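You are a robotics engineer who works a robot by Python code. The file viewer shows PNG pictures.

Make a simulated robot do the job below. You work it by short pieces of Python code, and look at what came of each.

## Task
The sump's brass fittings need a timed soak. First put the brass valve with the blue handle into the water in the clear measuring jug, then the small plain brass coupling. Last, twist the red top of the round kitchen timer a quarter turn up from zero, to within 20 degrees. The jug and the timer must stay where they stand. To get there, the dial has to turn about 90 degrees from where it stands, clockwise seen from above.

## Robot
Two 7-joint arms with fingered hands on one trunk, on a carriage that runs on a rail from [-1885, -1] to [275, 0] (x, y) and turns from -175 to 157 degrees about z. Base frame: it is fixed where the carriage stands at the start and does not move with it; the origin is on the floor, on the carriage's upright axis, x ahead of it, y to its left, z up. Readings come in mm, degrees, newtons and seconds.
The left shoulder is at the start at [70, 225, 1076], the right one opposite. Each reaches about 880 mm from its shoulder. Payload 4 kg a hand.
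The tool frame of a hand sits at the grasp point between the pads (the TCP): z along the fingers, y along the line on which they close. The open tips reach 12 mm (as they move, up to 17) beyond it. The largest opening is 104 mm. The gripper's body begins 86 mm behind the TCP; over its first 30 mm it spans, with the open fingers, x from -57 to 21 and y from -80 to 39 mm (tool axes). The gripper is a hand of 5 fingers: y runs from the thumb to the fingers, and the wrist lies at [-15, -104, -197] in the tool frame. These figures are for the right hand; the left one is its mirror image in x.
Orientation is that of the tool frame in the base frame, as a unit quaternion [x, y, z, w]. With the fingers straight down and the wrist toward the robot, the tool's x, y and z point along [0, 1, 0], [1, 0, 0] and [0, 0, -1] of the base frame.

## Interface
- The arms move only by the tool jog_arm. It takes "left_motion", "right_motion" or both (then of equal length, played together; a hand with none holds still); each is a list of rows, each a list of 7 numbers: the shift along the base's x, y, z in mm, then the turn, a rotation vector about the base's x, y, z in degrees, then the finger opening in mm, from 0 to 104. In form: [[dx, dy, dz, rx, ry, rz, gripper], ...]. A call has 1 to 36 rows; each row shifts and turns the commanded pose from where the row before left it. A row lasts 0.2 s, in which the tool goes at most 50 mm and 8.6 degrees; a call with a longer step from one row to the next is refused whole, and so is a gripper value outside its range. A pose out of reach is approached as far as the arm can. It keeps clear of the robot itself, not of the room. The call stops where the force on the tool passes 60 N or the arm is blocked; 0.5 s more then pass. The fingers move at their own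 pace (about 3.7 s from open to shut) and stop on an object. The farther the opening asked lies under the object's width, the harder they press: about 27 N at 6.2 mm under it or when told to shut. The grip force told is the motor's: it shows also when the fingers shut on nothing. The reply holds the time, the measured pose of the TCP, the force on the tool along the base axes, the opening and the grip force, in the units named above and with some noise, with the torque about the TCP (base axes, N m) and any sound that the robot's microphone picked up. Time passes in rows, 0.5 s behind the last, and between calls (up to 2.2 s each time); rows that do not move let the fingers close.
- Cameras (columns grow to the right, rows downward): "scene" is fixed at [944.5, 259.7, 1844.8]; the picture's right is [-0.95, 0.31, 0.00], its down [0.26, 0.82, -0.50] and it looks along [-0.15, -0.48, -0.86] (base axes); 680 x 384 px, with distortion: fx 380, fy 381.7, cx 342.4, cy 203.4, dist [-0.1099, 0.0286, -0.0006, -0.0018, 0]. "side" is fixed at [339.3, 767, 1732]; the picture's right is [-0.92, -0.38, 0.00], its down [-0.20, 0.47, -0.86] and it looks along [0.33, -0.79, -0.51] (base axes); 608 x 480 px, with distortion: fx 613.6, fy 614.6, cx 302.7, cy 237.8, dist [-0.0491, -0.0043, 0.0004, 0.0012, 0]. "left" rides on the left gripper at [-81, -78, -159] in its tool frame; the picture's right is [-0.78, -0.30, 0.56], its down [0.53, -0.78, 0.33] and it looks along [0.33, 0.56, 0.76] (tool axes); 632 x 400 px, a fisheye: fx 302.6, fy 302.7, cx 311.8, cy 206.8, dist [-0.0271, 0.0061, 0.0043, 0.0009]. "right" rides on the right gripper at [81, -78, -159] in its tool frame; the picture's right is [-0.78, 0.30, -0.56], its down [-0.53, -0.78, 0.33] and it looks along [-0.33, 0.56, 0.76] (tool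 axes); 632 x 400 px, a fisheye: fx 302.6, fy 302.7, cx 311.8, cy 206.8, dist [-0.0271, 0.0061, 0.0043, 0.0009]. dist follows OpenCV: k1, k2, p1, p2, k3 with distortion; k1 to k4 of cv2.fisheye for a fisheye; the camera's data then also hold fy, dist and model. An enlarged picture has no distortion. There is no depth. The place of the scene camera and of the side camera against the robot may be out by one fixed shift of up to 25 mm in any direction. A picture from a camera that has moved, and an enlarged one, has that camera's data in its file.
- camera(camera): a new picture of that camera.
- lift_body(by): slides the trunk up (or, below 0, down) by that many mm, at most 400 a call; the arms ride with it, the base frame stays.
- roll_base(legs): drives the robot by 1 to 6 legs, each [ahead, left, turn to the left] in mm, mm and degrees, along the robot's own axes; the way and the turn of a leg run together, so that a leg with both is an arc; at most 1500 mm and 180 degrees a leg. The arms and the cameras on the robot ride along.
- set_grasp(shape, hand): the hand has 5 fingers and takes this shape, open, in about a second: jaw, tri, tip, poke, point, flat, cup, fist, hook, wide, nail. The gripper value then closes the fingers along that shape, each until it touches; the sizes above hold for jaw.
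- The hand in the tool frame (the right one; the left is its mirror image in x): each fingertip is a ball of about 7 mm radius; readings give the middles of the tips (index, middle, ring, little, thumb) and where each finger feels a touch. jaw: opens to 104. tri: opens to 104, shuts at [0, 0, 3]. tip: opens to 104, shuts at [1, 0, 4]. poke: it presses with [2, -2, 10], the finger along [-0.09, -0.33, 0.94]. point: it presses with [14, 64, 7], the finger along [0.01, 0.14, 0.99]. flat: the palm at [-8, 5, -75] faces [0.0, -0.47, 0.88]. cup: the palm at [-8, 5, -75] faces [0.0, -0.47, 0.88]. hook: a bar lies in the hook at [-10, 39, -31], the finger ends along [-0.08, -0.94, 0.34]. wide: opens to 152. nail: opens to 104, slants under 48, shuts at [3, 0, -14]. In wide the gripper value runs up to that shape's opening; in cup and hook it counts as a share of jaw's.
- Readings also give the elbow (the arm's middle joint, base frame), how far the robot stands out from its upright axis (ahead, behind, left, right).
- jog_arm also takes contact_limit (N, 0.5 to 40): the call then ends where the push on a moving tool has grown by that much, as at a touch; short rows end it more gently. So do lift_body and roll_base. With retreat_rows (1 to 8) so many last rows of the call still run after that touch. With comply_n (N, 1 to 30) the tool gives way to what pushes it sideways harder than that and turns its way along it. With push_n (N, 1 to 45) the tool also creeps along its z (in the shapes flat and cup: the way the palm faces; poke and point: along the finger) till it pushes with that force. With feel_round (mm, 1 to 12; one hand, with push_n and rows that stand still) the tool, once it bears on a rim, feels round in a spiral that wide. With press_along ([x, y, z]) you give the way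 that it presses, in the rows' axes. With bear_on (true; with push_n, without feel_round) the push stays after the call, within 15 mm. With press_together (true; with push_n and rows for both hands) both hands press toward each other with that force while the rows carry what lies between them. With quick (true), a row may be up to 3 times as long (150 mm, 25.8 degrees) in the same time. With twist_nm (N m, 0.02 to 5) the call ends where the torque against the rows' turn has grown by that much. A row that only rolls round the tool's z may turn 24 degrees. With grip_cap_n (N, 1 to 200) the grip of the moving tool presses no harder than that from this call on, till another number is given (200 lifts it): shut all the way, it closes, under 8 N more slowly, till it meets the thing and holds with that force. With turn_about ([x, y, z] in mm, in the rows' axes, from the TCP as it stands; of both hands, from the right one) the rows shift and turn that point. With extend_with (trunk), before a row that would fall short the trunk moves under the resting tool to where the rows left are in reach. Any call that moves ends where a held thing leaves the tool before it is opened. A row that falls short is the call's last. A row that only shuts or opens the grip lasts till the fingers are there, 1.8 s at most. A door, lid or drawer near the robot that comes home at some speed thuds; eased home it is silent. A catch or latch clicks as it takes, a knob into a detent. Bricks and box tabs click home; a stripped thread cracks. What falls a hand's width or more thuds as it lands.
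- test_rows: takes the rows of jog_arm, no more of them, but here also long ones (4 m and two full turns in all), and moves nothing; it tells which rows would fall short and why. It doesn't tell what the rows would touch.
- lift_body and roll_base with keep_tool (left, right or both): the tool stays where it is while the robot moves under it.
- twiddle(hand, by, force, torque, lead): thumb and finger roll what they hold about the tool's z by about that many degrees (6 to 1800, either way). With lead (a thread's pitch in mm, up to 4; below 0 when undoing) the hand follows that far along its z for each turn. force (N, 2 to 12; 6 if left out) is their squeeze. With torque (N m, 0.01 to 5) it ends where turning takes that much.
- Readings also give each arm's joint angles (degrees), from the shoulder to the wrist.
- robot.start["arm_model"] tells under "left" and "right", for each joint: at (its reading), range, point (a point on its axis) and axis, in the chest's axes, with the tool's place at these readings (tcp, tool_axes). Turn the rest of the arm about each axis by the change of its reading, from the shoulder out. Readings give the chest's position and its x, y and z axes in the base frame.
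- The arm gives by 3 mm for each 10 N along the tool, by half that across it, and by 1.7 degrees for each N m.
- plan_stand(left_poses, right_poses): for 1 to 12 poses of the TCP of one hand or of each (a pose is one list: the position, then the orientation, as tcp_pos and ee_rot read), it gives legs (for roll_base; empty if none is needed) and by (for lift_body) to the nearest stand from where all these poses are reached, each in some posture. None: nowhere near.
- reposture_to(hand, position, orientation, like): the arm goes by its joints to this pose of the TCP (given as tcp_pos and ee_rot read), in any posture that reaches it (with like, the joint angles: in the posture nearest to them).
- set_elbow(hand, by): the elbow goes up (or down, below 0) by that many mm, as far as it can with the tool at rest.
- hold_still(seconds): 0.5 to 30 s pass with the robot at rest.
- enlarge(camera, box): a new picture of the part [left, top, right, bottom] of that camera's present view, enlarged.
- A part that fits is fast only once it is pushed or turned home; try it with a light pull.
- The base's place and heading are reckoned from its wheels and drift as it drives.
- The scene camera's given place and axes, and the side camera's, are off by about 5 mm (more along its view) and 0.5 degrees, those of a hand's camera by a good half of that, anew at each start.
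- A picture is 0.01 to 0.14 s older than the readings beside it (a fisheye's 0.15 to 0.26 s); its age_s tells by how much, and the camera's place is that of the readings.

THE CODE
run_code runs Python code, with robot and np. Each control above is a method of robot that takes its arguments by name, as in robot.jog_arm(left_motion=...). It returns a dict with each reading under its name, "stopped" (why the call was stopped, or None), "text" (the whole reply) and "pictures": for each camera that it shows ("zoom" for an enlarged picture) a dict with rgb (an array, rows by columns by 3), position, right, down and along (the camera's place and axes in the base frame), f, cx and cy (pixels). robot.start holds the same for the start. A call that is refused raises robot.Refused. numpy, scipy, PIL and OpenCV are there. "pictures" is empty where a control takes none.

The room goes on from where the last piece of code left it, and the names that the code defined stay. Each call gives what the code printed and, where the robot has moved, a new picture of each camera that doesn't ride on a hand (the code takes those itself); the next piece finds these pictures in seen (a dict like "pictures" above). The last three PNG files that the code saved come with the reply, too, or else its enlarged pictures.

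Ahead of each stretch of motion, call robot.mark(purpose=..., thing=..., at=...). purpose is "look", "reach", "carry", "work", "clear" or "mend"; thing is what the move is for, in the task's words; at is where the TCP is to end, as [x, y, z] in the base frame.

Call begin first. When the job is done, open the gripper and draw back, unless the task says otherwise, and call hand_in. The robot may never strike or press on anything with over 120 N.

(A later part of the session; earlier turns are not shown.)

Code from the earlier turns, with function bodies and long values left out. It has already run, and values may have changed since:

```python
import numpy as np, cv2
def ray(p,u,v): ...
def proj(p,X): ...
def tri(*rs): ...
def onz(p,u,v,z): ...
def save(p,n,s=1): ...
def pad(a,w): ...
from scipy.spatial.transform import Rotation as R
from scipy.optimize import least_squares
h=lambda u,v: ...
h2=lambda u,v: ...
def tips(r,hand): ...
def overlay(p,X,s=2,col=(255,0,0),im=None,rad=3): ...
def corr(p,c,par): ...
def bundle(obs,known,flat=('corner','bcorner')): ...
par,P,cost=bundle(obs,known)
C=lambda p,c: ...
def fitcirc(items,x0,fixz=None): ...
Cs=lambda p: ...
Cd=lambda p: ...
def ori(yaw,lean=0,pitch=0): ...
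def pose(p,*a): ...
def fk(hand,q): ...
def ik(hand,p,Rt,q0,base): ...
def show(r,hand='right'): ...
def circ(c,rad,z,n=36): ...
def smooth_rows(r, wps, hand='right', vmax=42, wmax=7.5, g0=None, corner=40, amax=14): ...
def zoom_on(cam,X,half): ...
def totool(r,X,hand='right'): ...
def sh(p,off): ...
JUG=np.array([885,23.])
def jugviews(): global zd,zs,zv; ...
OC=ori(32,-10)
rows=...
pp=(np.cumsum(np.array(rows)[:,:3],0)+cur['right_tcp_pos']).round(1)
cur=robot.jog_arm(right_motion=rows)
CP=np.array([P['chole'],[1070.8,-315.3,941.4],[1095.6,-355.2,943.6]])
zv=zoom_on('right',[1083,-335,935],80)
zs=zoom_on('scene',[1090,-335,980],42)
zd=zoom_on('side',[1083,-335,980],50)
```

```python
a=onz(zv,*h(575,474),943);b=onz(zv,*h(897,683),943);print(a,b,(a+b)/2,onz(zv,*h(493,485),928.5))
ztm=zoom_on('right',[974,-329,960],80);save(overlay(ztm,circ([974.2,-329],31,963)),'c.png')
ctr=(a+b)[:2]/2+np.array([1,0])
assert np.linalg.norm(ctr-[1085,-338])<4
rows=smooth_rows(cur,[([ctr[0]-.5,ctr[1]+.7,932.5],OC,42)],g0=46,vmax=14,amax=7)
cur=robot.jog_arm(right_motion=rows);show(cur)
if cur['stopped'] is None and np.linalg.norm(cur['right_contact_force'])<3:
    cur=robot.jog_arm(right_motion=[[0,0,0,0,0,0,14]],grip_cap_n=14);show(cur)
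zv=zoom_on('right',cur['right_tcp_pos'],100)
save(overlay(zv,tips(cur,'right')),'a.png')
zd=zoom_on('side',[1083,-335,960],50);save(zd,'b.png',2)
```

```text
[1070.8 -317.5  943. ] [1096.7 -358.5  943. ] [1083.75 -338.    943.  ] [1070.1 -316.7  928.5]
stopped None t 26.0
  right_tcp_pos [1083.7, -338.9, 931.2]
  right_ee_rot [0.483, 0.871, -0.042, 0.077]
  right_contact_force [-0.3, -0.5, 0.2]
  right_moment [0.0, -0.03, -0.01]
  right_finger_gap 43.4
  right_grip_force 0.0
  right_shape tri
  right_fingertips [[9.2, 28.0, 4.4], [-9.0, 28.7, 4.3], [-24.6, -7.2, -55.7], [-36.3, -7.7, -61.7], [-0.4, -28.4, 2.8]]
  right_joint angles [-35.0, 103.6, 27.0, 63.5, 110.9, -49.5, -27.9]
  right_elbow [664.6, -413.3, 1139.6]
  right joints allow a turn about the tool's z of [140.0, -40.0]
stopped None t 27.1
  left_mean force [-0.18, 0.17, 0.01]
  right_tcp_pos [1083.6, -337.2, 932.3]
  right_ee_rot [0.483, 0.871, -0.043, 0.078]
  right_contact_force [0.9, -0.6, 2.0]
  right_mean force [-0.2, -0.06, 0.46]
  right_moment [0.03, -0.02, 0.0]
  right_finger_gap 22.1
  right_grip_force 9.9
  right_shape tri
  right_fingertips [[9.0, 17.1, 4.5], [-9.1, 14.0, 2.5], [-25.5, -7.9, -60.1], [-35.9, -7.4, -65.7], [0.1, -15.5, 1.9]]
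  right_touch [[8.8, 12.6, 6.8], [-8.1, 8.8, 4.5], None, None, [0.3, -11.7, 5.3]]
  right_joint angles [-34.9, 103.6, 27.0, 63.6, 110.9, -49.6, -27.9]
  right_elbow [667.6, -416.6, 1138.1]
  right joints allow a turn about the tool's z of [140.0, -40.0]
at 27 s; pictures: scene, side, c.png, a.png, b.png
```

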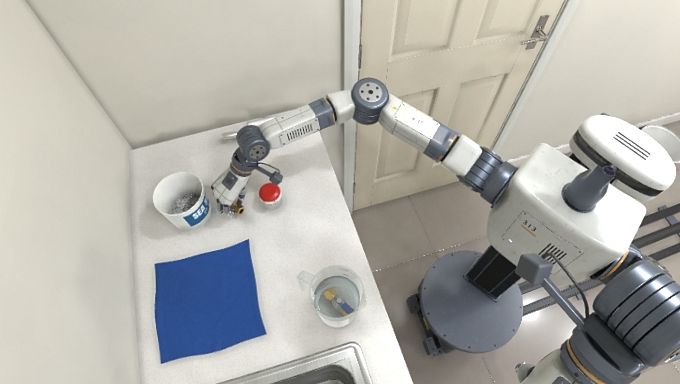

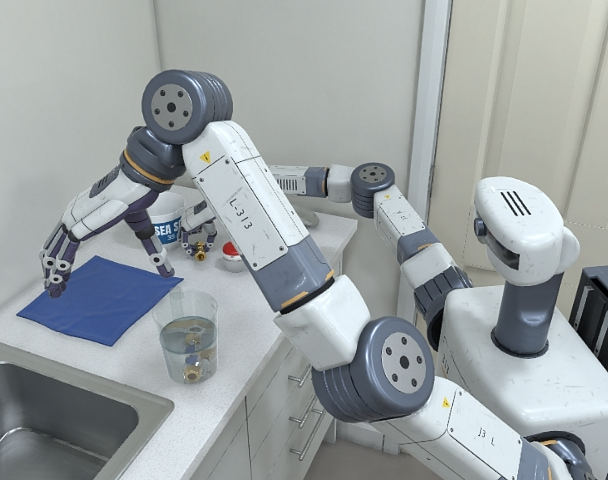

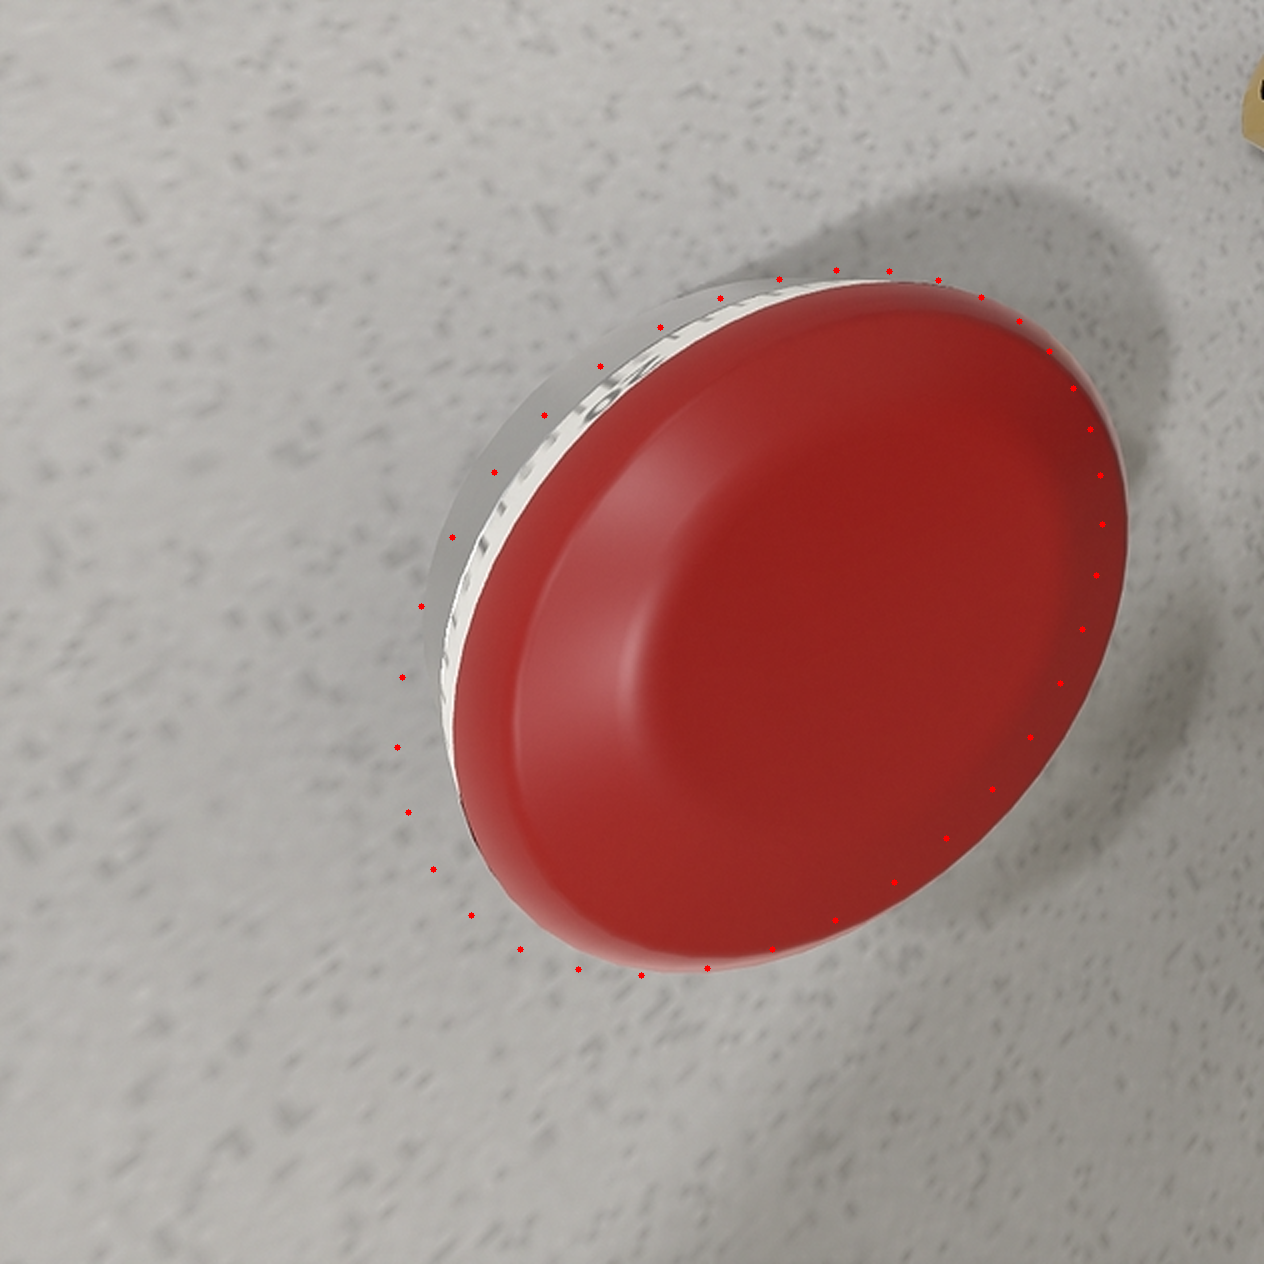

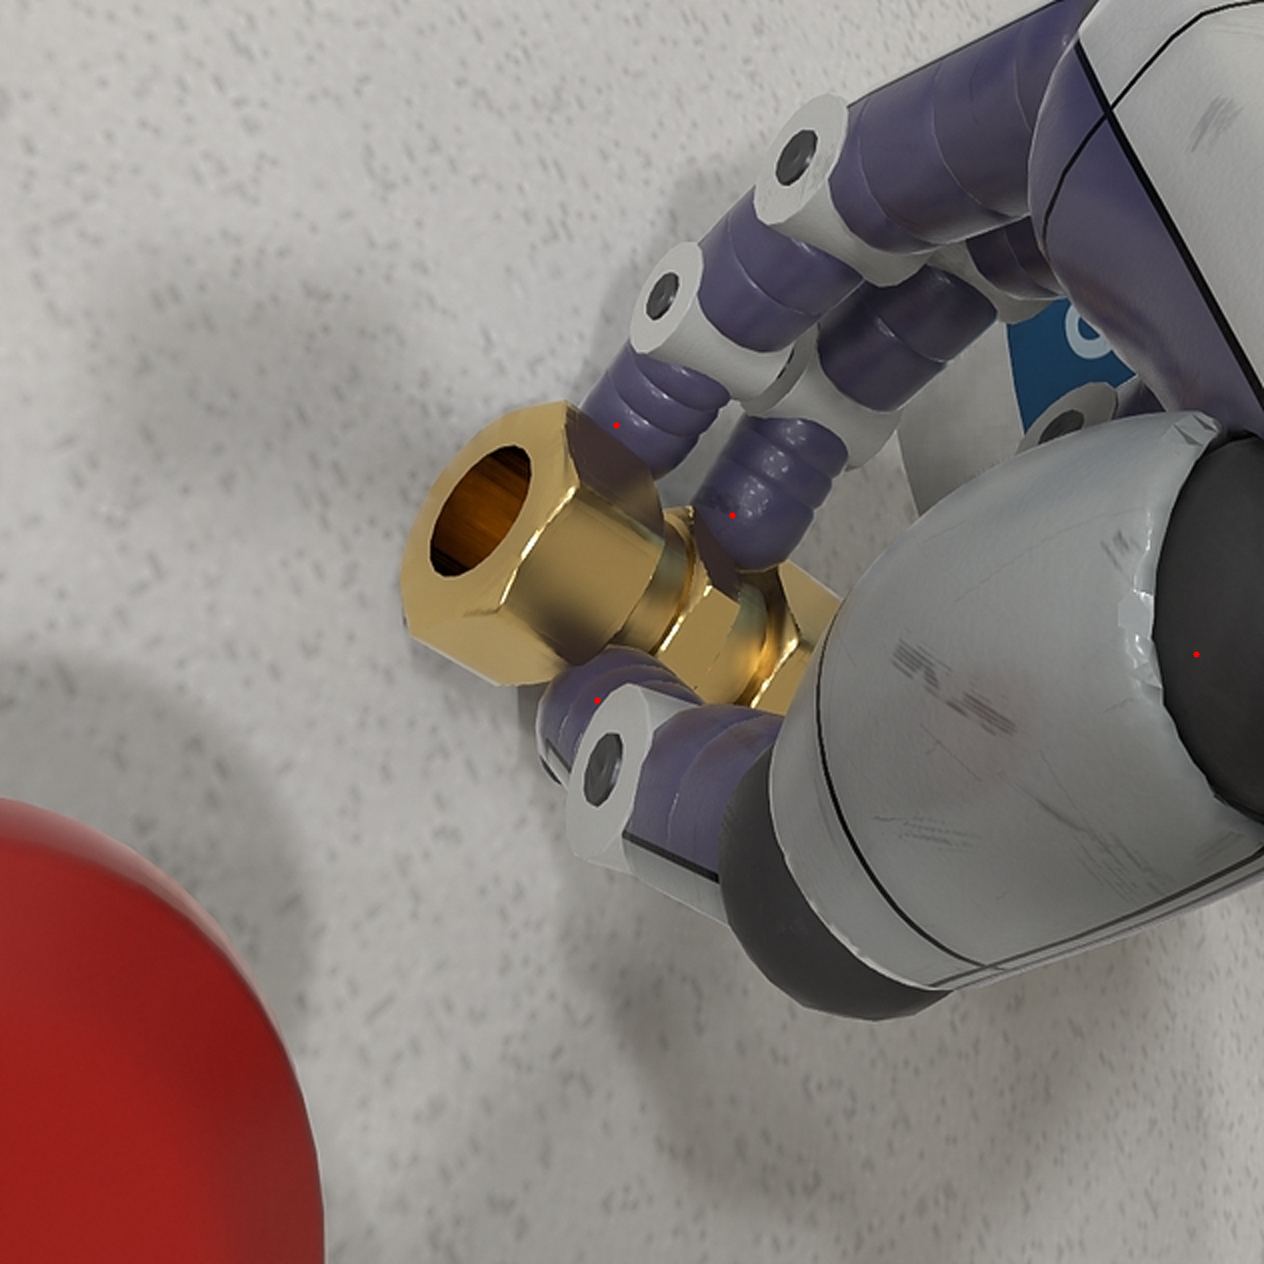

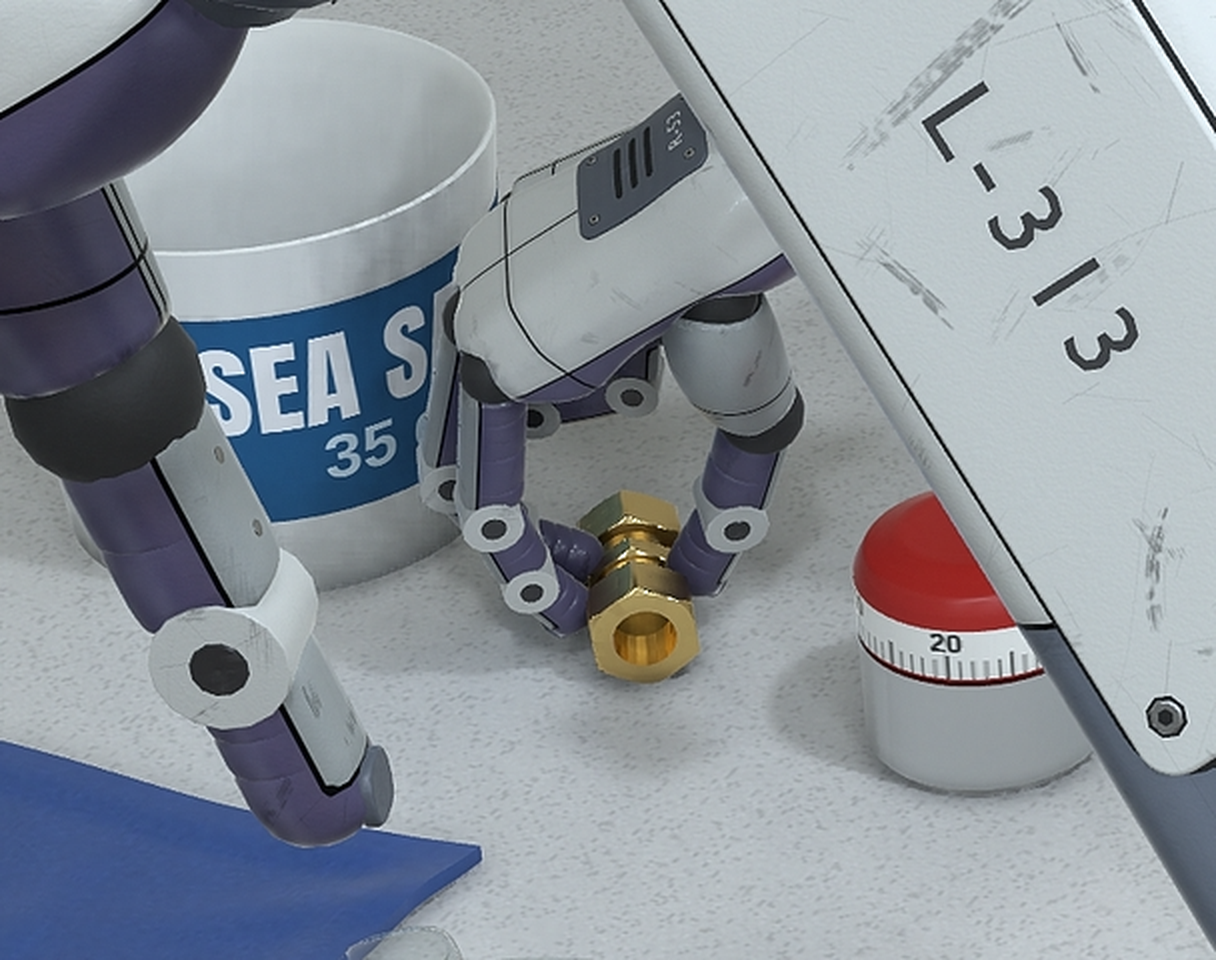

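```python
print(fitcirc([(ztm,[h(454,720),h(480,575),h(560,455),h(700,335),h(880,283),h(1060,352),h(1128,520),h(1080,700),h(950,868),h(700,972),h(510,903)])],[975,-332,963,30],fixz=963))
zs=zoom_on('scene',[*JUG,1000],35)
def refr(p,u,v,zw,z):
    o,d=ray(p,u,v);X=o+d*(zw-o[2])/d[2];t=d[:2]/1.33;e=np.r_[t,-np.sqrt(1-t@t)];return (X+e*(z-zw)/e[2]).round(1)
save(overlay(zs,np.vstack([circ([886.7,23.2],59,1058),circ([886.7,23.2],53.5,1000)]),rad=2),'a.png')
```

```text
(array([ 976.3, -331.9,  963. ,   30.8]), array([-0.4,  0.4,  0.1,  0.3, -0.1, -0.5,  0.2, -0. ,  0.3, -0.1, -0.2]))
at 27 s; pictures: a.png
```

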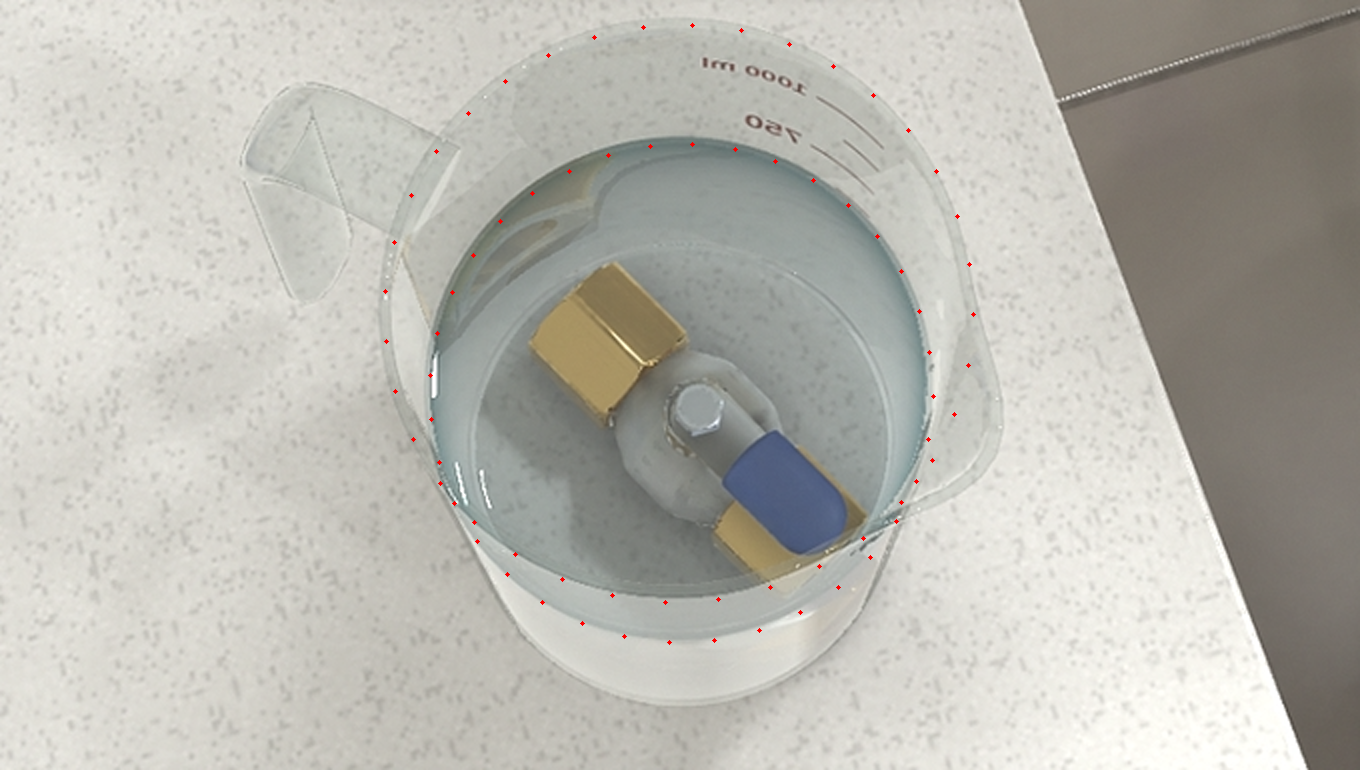

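```python
n=refr(zs,*h(700,405),1000,967);t=refr(zs,*h(832,542),1000,964);print(n,t,np.degrees(np.arctan2(*(t-n)[1::-1])))
JUG=np.array([886,21.7]);yaw=27
OJ=ori(yaw,0,-15);tx=JUG+10*np.array([np.cos(np.radians(yaw)),np.sin(np.radians(yaw))])
rows=smooth_rows(cur,[([1076,-326,1000],OC,14),([1045,-275,1095],OC,14),([tx[0]+6,tx[1]-14,1120],OJ,14),([*tx,1085],OJ,14)],vmax=38,amax=10,corner=36)
tr=robot.test_rows(right_motion=rows+[[0,0,-33,0,0,0,14]]*2)['text'];print(len(rows),tr)
pp=(np.cumsum(np.array(rows)[:,:3],0)+cur['right_tcp_pos']).round(1);print(pp[-8:])
if tr.startswith('every row'):
    robot.mark(purpose='carry',thing='small plain brass coupling',at=[float(tx[0]),float(tx[1]),1018])
    cur=robot.jog_arm(right_motion=rows);show(cur)
    jugviews()
```

```text
[882.2  21.8 967. ] [863.8  58.2 964. ] 116.81634684428705
18 every row is in reach
right fingertips at the last pose, as now bent (base frame): [[906.0, 42.0, 1020.0], [911.0, 24.0, 1021.0], [886.0, -7.0, 1075.0], [890.0, -17.0, 1081.0], [881.0, 19.0, 1013.0]]
[[ 973.  -131.4 1107.5]
 [ 957.   -99.6 1110.3]
 [ 941.   -67.7 1113. ]
 [ 925.1  -35.9 1115.8]
 [ 909.5   -4.8 1117.1]
 [ 900.3   14.2 1107.6]
 [ 896.5   22.6 1093.2]
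 [ 894.9   26.2 1085. ]]
stopped stopped in row 4 (right hand): the held thing left the tool; the commanded pose is now the measured one t 28.2
  right_tcp_pos [1075.4, -322.9, 997.5]
  right_ee_rot [0.483, 0.871, -0.043, 0.078]
  right_contact_force [-0.1, 0.3, 0.7]
  right_moment [0.0, -0.02, 0.01]
  right_finger_gap 12.6
  right_grip_force 0.2
  right_shape tri
  right_fingertips [[8.9, 14.6, 3.5], [-8.9, 13.5, 3.9], [-26.0, -7.0, -59.0], [-37.1, -7.6, -64.2], [0.0, -15.4, 2.5]]
  right_joint angles [-26.9, 105.8, 27.2, 64.9, 107.6, -57.3, -23.9]
  right_elbow [659.8, -413.7, 1160.6]
  right joints allow a turn about the tool's z of [140.0, -40.0]
  stopped in row 4 (right hand) the held thing left the tool; the commanded pose is now the measured one
Traceback (most recent call last):
  File "code23", line 11, in <module>
    jugviews()
    ~~~~~~~~^^
  File "code16", line 7, in jugviews
    zv=zoom_on('right',[*JUG,1058],130)
  File "code12", line 10, in zoom_on
    return C(robot.enlarge(camera=cam,box=[int(max(0,u-half)),int(max(0,v-half)),int(min(W,u+half)),int(min(H,v+half))])['pictures']['zoom'],cam)
             ~~~~~~~~~~~~~^^^^^^^^^^^^^^^^^^^^^^^^^^^^^^^^^^^^^^^^^^^^^^^^^^^^^^^^^^^^^^^^^^^^^^^^^^^^^^^^^^^^^^^^^^^^^^
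Refused: 419 is not a number from 0 to 400
at 28 s; pictures: scene, side
```

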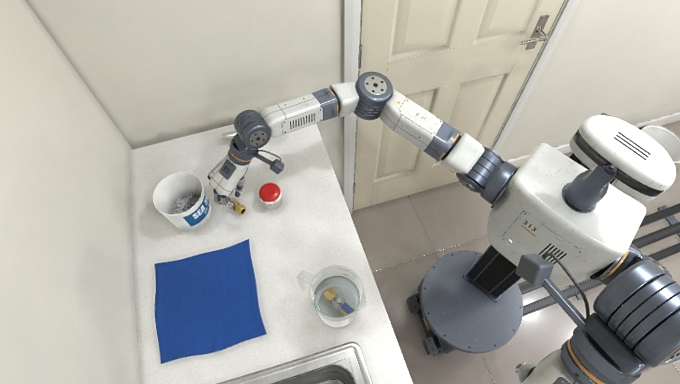

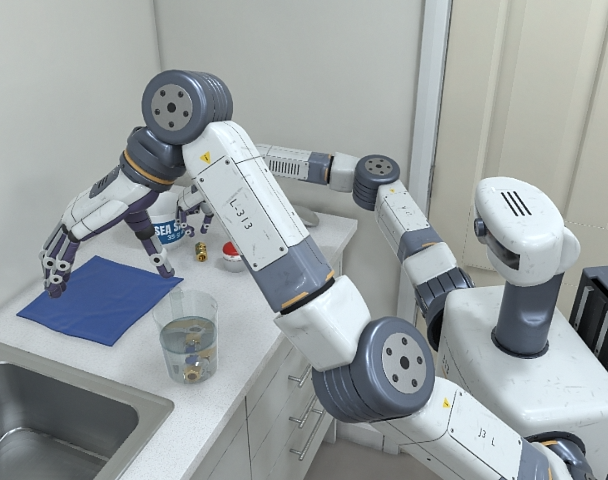

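```python
zg=zv
zv=zoom_on('right',[1078,-330,930],80);save(zv,'a.png',2)
zs=zoom_on('scene',[1078,-330,940],30);save(zs,'b.png',2)
zd=zoom_on('side',[1078,-330,960],40);save(overlay(zd,tips(cur,'right')),'c.png')
def ortho(p,z,x0,x1,y0,y1,res=.25):
    xs,ys=np.meshgrid(np.arange(x0,x1,res),np.arange(y0,y1,res))
    uv=proj(p,np.c_[xs.ravel(),ys.ravel(),np.full(xs.size,z)]).reshape(*xs.shape,2).astype(np.float32)
    g=cv2.remap(cv2.cvtColor(p['rgb'],cv2.COLOR_RGB2GRAY).astype(np.float32),uv[...,0],uv[...,1],cv2.INTER_LINEAR)
    return g-cv2.GaussianBlur(g,(0,0),8)
for z in range(903,925,3):
    A=ortho(zv,z,1060,1100,-290,-260);B=ortho(zg,z,1052,1108,-298,-252)
    m=cv2.matchTemplate(B,A,cv2.TM_CCOEFF_NORMED);_,mx,_,loc=cv2.minMaxLoc(m);print(z,round(mx,2),np.array(loc)*.25-8)
print(zv['position'],zg['position'])
```

```text
903 0.94 [ 1.75 -2.75]
906 0.94 [ 1.25 -3.  ]
909 0.92 [ 0.75 -3.25]
912 0.88 [ 0.25 -3.5 ]
915 0.8 [-0.25 -3.75]
918 0.4 [-0.75 -4.  ]
921 0.52 [-1. -3.]
924 0.65 [-1.5  -3.25]
[ 951.99 -274.57 1139.96] [ 961.48 -289.47 1076.66]
at 28 s; pictures: a.png, b.png, c.png
```

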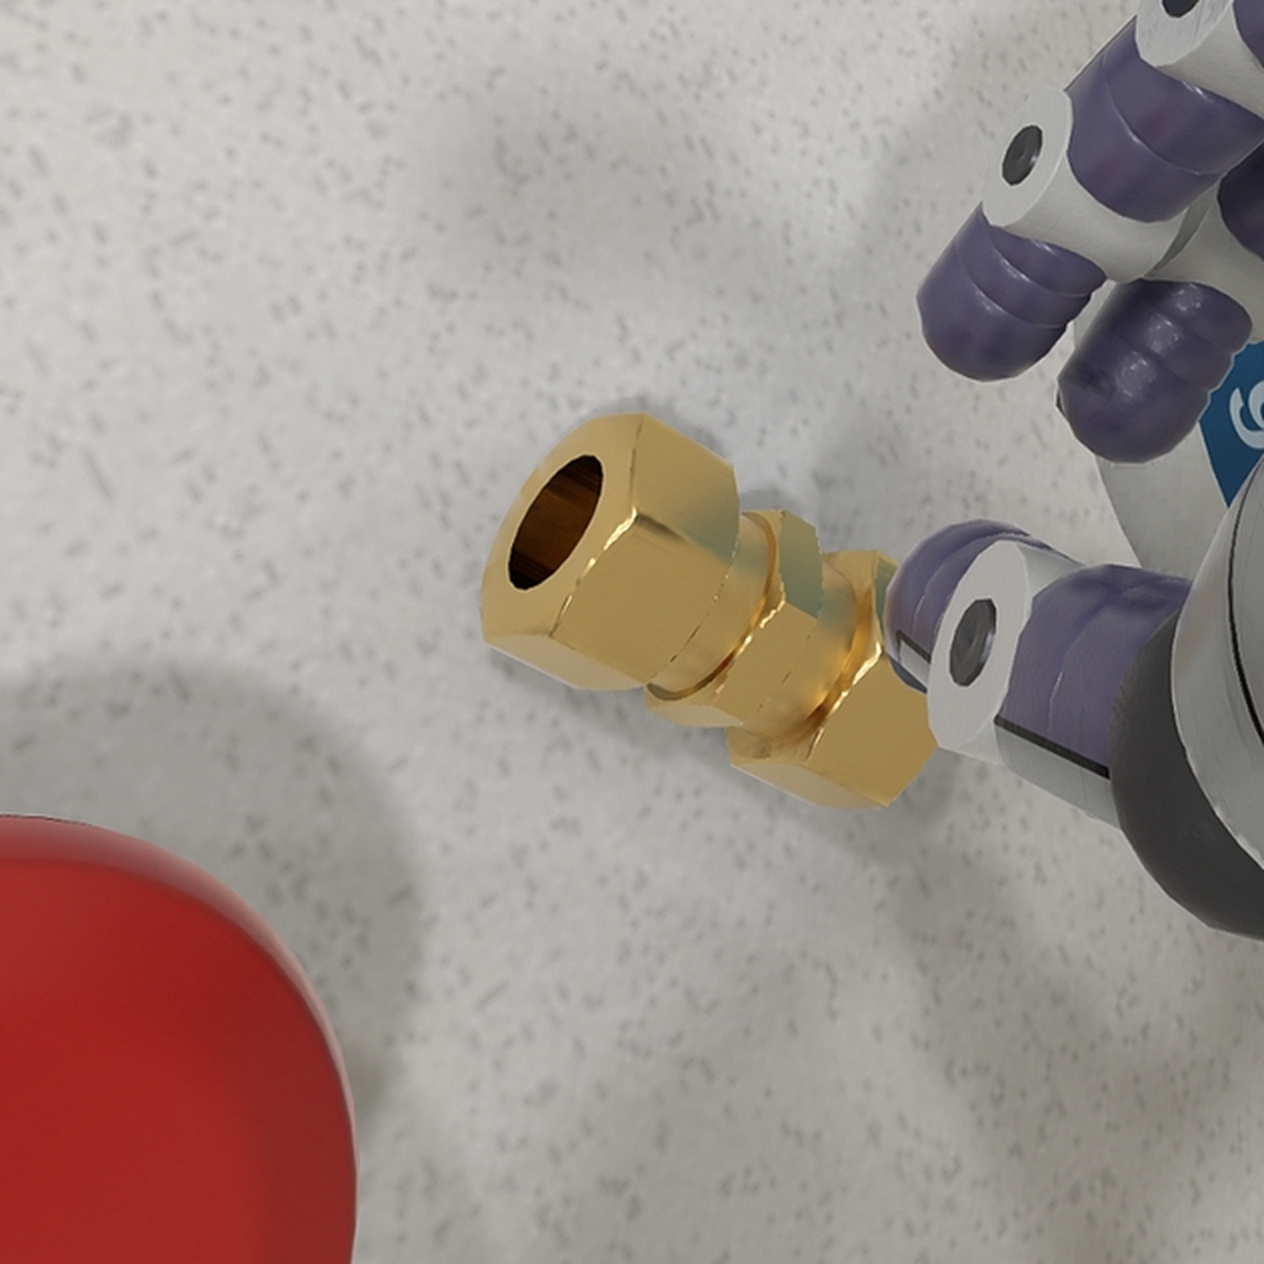

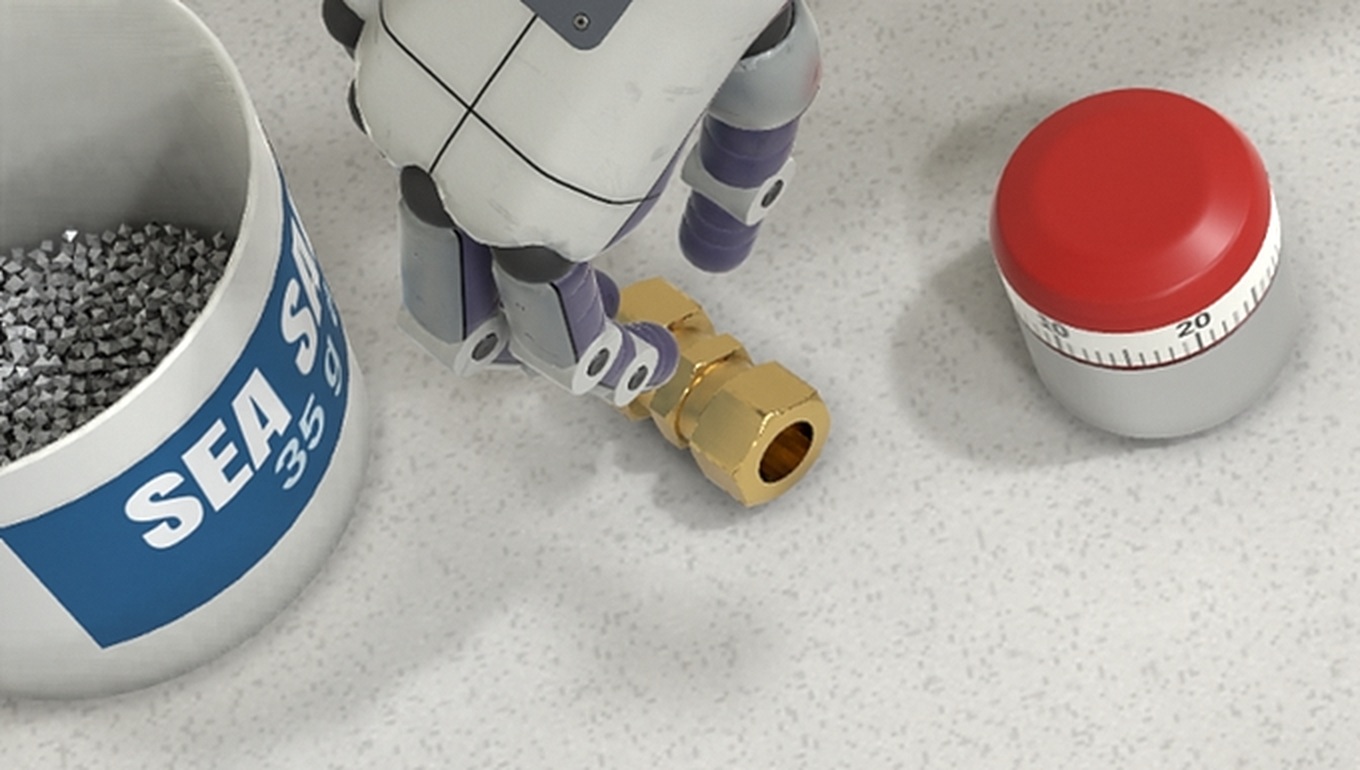

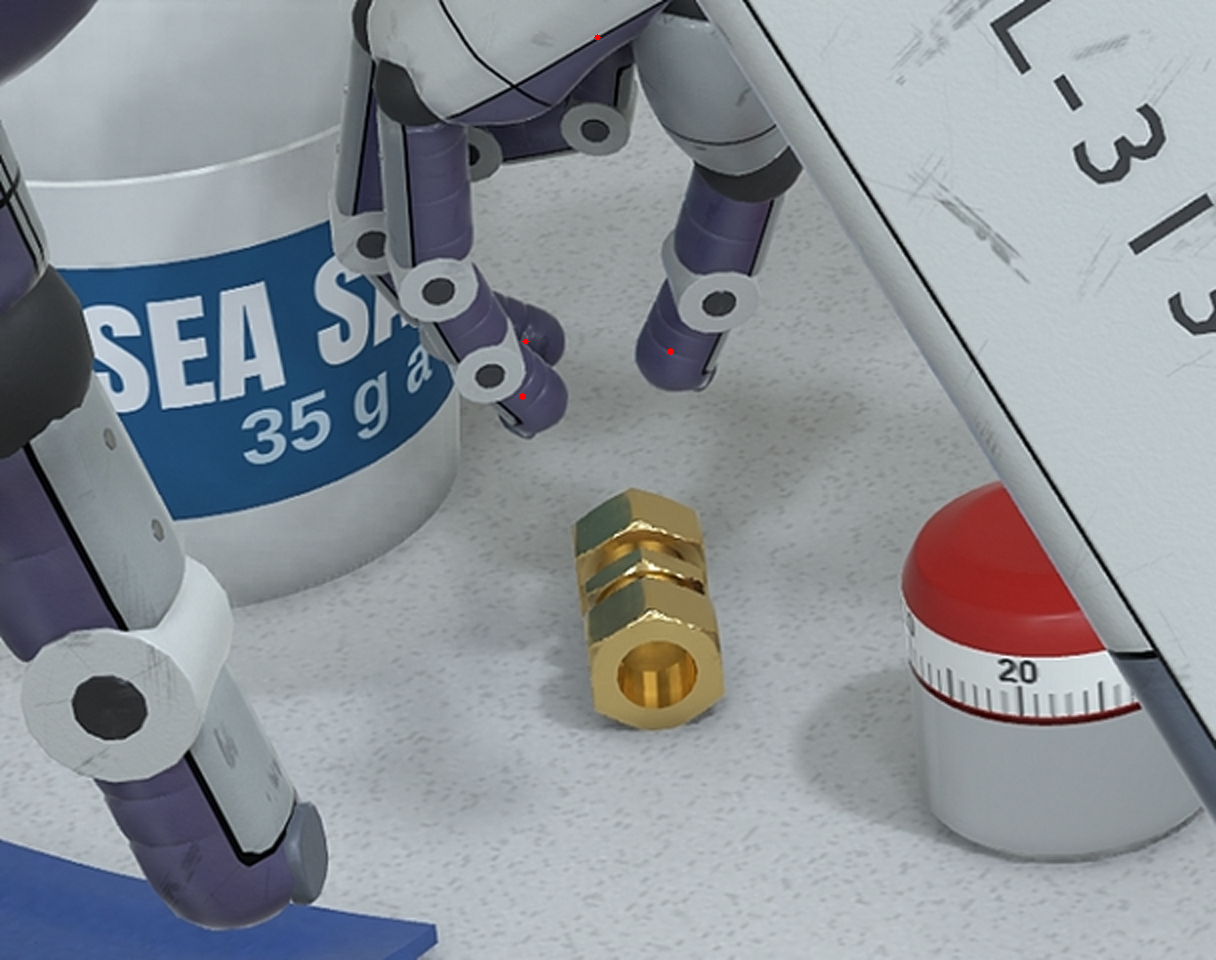

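```python
F={}
for n,a,b,c in [('iPIP',(437,291),(597,363),None),('iDIP',(490,375),(637,377),(1022,154)),('tIP',(718,303),(772,192),(972,642)),('hole',(657,673),(786,452),(556,522)),('r1',(650,608),(757,414),(634,511)),('r2',(632,488),None,None)]:
    if b is None: continue
    X,e=tri(ray(zd,*h(*a)),ray(zs,*h(*b)));F[n]=(X,c);print(n,X,e,totool(cur,X))
def res(o):
    r=[]
    for n,(X,c) in F.items():
        if c: O,d=ray(zv,*h(*c));r+=list(np.cross(X+o-O,d))
    return r
s=least_squares(res,np.zeros(3));print(s.x,s.fun)
# plane from the two hand pictures
pa=[];pb=[]
for x in range(1000,1130,14):
    for y in range(-400,-220,14):
        box=np.array([[x-8,y-8,912],[x+28,y-8,912],[x-8,y+28,912],[x+28,y+28,912]])
        if any(((proj(p,box)<0)|(proj(p,box)>631)).any() for p in (zv,zg)):continue
        A=ortho(zv,912,x,x+20,y,y+20);B=ortho(zg,912,x-8,x+28,y-8,y+28)
        if A.std()>8 or B.std()>8: continue
        m=cv2.matchTemplate(B,A,cv2.TM_CCOEFF_NORMED);m=cv2.resize(m,None,fx=4,fy=4,interpolation=cv2.INTER_CUBIC);_,mx,_,loc=cv2.minMaxLoc(m)
        if mx>.8:
            d=((np.array(loc)+.5)/4-.5)*.25-8
            pa.append(proj(zv,[x+10,y+10,912])[0]);pb.append(proj(zg,[x+10+d[0],y+10+d[1],912])[0])
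print(len(pa))
def onzf(p,uv,z):
    o,d=ray(p,*uv);return o+d*(z-o[2])/d[2]
def pert(p,t,w):
    q=dict(p);q['position']=p['position']+t;Q=R.from_rotvec(w,degrees=True)
    for k in('right','down','along'):q[k]=Q.apply(p[k])
    return q
def res(x):
    A=pert(zv,x[1:4],x[4:7]);B=pert(zg,x[7:10],x[10:13])
    return np.r_[np.concatenate([(onzf(A,a,x[0])-onzf(B,b,x[0]))[:2]/.1 for a,b in zip(pa,pb)]),x[1:4]/.7,x[4:7]/.2,x[7:10]/.7,x[10:13]/.2]
s=least_squares(res,np.r_[912,np.zeros(12)]);print(s.x,s.cost,np.sqrt(np.linalg.inv(s.jac.T@s.jac)[0,0]))
```

```text
iPIP [1081.5 -281.1 1031.8] [0.3, 0.3] [ 25.6  27.3 -39.5]
iDIP [1077.9 -290.6 1008.4] [0.4, 0.4] [ 23.7  19.2 -15.3]
tIP [1043.  -321.  1016.2] [0.4, 0.4] [ 15.2 -26.5 -21.7]
hole [1061.1 -313.1  929. ] [0.4, 0.4] [27.8 -7.  64.6]
r1 [1063.8 -316.8  941.8] [0.1, 0.1] [21.  -6.6 52.8]
[ 4.13 -3.96 -3.65] [-0.78  0.14 -0.77 -0.94  0.16 -0.77 -0.1  -0.39  0.02  2.05  0.01  1.18]
9
[900.17   0.73  -0.67   0.22  -0.16  -0.08  -0.08  -0.73   0.67  -0.22   0.07  -0.03   0.09] 3.7270854384884147 3.377211521011686
at 28 s; pictures: none, as the robot has not moved
```

```python
r2=onz(zd,*h(632,488),943.8);d=(r2-F['r1'][0])[:2];d/=np.linalg.norm(d);ang=np.degrees(np.arctan2(d[1],d[0]))
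a=onz(zv,*h(634,511),939);b=onz(zv,*h(880,650),939);print(ang,np.degrees(np.arctan2(*(b-a)[1::-1])))
c1=onz(zv,*h(556,522),925)[:2]+25.5*d;c2=F['hole'][0][:2]+[4.1,-4]+25.5*d;print(c1,c2,a[:2]+24*d)
ctr=(c1+c2)/2;OC=ori(ang+90,-6)
assert np.linalg.norm(c1-c2)<3 and 30<ang+90<45
robot.mark(purpose='mend',thing='small plain brass coupling',at=[float(ctr[0]),float(ctr[1]),925])
rows=smooth_rows(cur,[([*ctr,965],OC,46),([*ctr,940],OC,46)],g0=46,vmax=8,amax=5,corner=20)
cur=robot.jog_arm(right_motion=rows);show(cur)
if cur['stopped'] is None:
    e=(ctr-np.array(cur['right_tcp_pos'][:2]))*.5
    cur=robot.jog_arm(right_motion=[[e[0]/2,e[1]/2,-4,0,0,0,46]]*2+[[0,0,-2,0,0,0,46]]*9,contact_limit=2.5);show(cur)
zv=zoom_on('right',cur['right_tcp_pos'],100);save(overlay(zv,tips(cur,'right')),'a.png')
zd=zoom_on('side',[1078,-330,950],40);save(zd,'b.png',2)
```

```text
-54.904183212973884 -55.29520558386427
[1080.56 -338.06] [1079.86 -337.96] [1081.2  -337.84]
stopped None t 30.5
  right_tcp_pos [1081.0, -338.4, 939.1]
  right_ee_rot [0.462, 0.885, -0.025, 0.048]
  right_contact_force [-0.5, -0.3, -0.6]
  right_moment [0.02, 0.03, 0.01]
  right_finger_gap 44.4
  right_grip_force 0.1
  right_shape tri
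  right_fingertips [[8.6, 30.1, 4.0], [-8.9, 30.4, 3.4], [-24.5, -7.0, -56.2], [-35.4, -8.8, -62.0], [-0.3, -30.9, 3.2]]
  right_joint angles [-38.2, 104.4, 30.3, 58.4, 119.5, -54.0, -35.9]
  right_elbow [668.9, -405.6, 1141.9]
  right joints allow a turn about the tool's z of [140.0, -30.0]
stopped stopped in row 9 (right hand): the force on the tool changed by as much as was asked; the commanded pose now lies on the row's line, as far along as the tool got t 32.8
  right_tcp_pos [1080.3, -338.2, 922.9]
  right_ee_rot [0.462, 0.885, -0.025, 0.048]
  right_contact_force [-0.4, -0.2, 0.7]
  right_moment [0.01, -0.01, 0.01]
  right_finger_gap 44.4
  right_grip_force 0.1
  right_shape tri
  right_fingertips [[8.6, 30.1, 4.0], [-8.9, 30.4, 3.4], [-24.5, -7.0, -56.2], [-35.4, -8.8, -62.0], [-0.3, -30.9, 3.2]]
  right_touch [[12.6, 31.5, 11.8], None, None, None, None]
  right_joint angles [-39.9, 103.8, 30.2, 59.2, 120.0, -51.8, -36.2]
  right_elbow [669.1, -408.2, 1136.9]
  right joints allow a turn about the tool's z of [140.0, -30.0]
  stopped in row 9 (right hand) the force on the tool changed by as much as was asked; the commanded pose now lies on the row's line, as far along as the tool got
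at 33 s; pictures: scene, side, a.png, b.png
```

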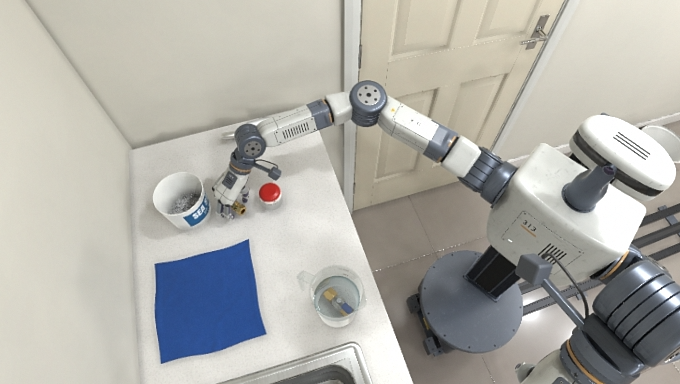

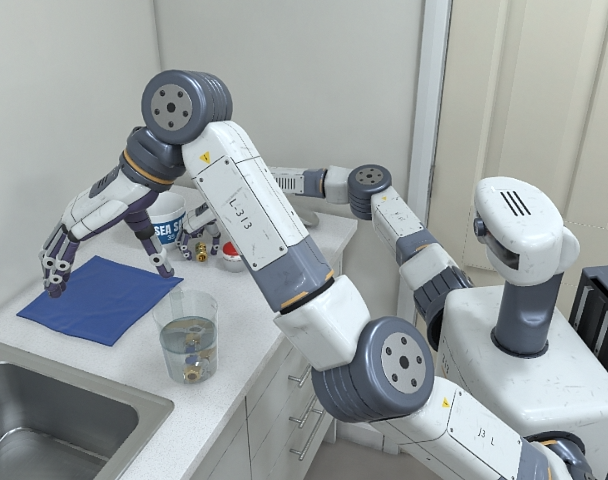

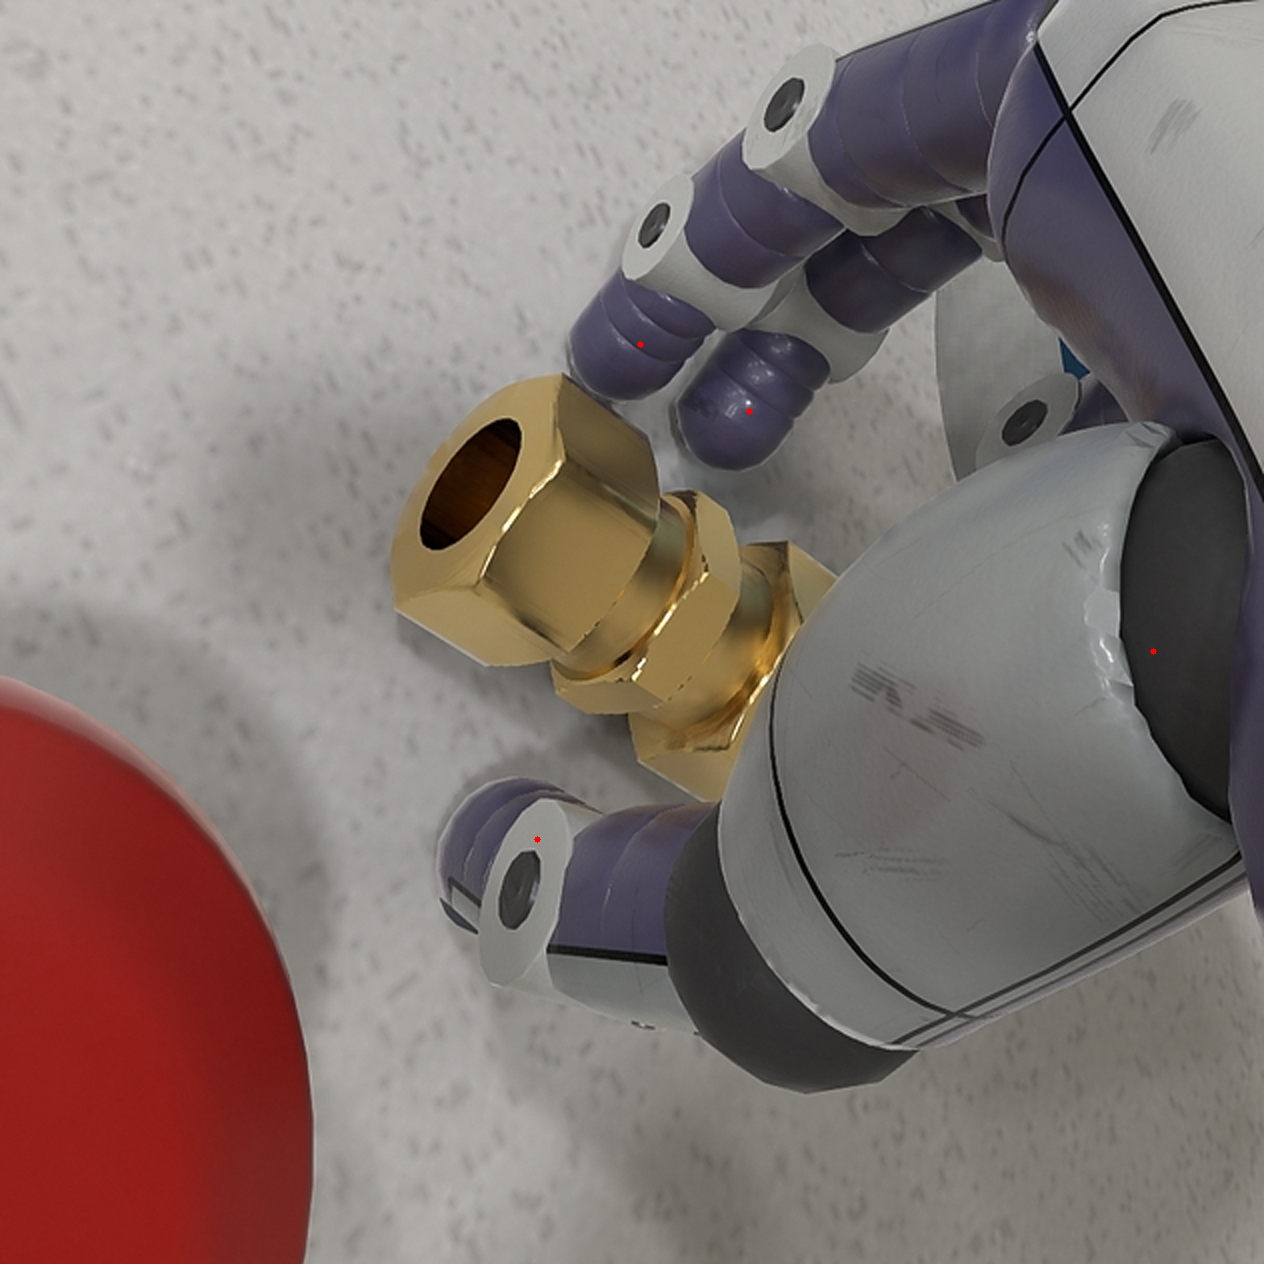

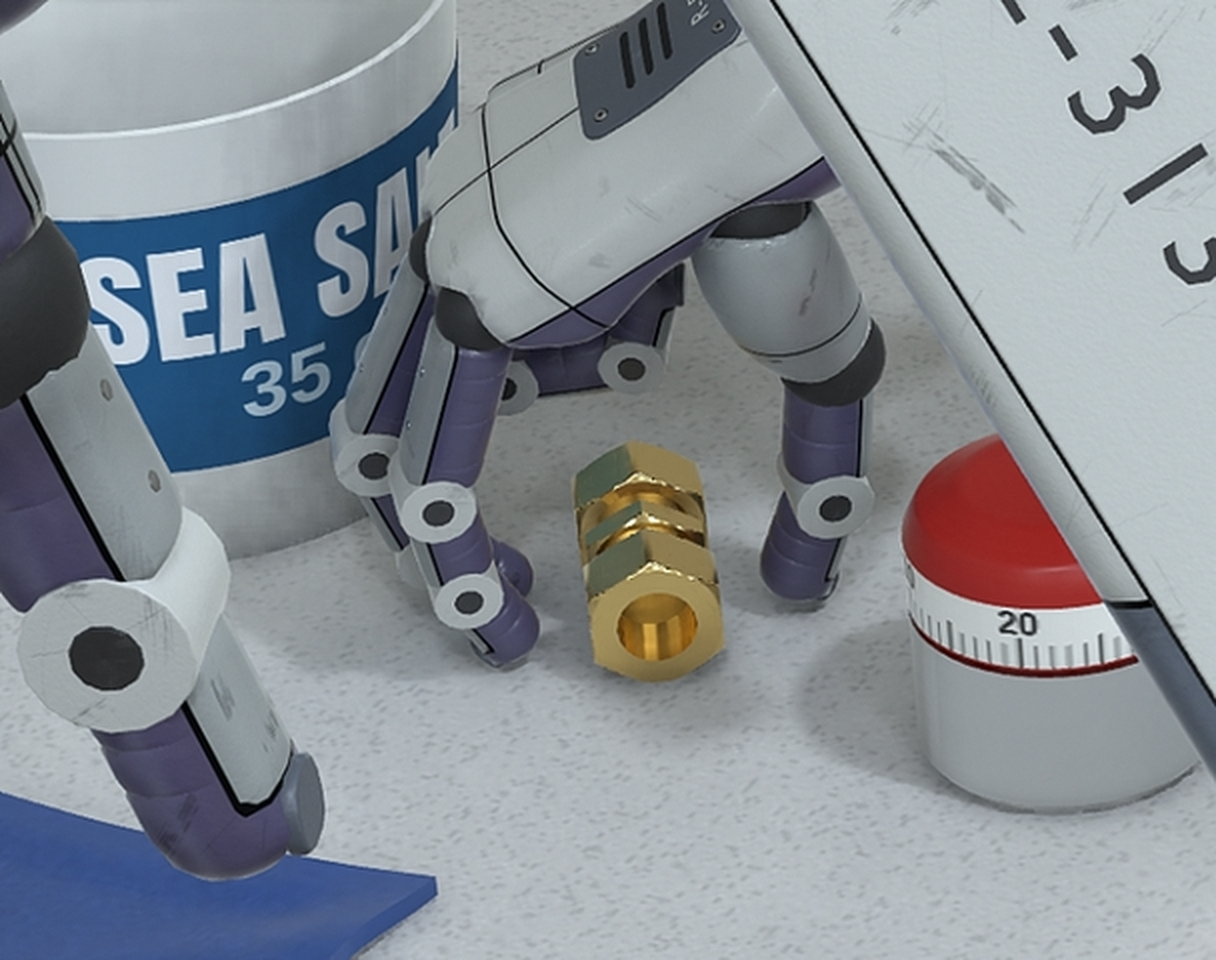

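```python
cur=robot.jog_arm(right_motion=[[0,0,1.5,0,0,0,40],[0,0,0,0,0,0,12]],grip_cap_n=16);show(cur)
zv=zoom_on('right',cur['right_tcp_pos'],100);save(overlay(zv,tips(cur,'right')),'a.png')
zd=zoom_on('side',[1078,-330,950],40);save(zd,'b.png',2)
```

```text
stopped None t 34.2
  right_tcp_pos [1080.2, -337.3, 924.2]
  right_ee_rot [0.462, 0.885, -0.025, 0.048]
  right_contact_force [0.3, -0.3, 0.1]
  right_moment [0.0, -0.04, 0.02]
  right_finger_gap 23.1
  right_grip_force 16.3
  right_shape tri
  right_fingertips [[8.1, 19.2, 3.7], [-9.4, 17.4, 1.9], [-25.0, -6.7, -60.2], [-35.9, -8.3, -65.6], [-0.3, -14.9, 2.0]]
  right_touch [[8.0, 15.4, 2.6], [-9.8, 13.1, 2.0], None, None, [0.2, -10.2, 0.9]]
  right_joint angles [-39.7, 103.8, 30.1, 59.2, 119.8, -52.0, -36.2]
  right_elbow [672.4, -405.9, 1136.4]
  right joints allow a turn about the tool's z of [140.0, -30.0]
at 34 s; pictures: scene, side, a.png, b.png
```

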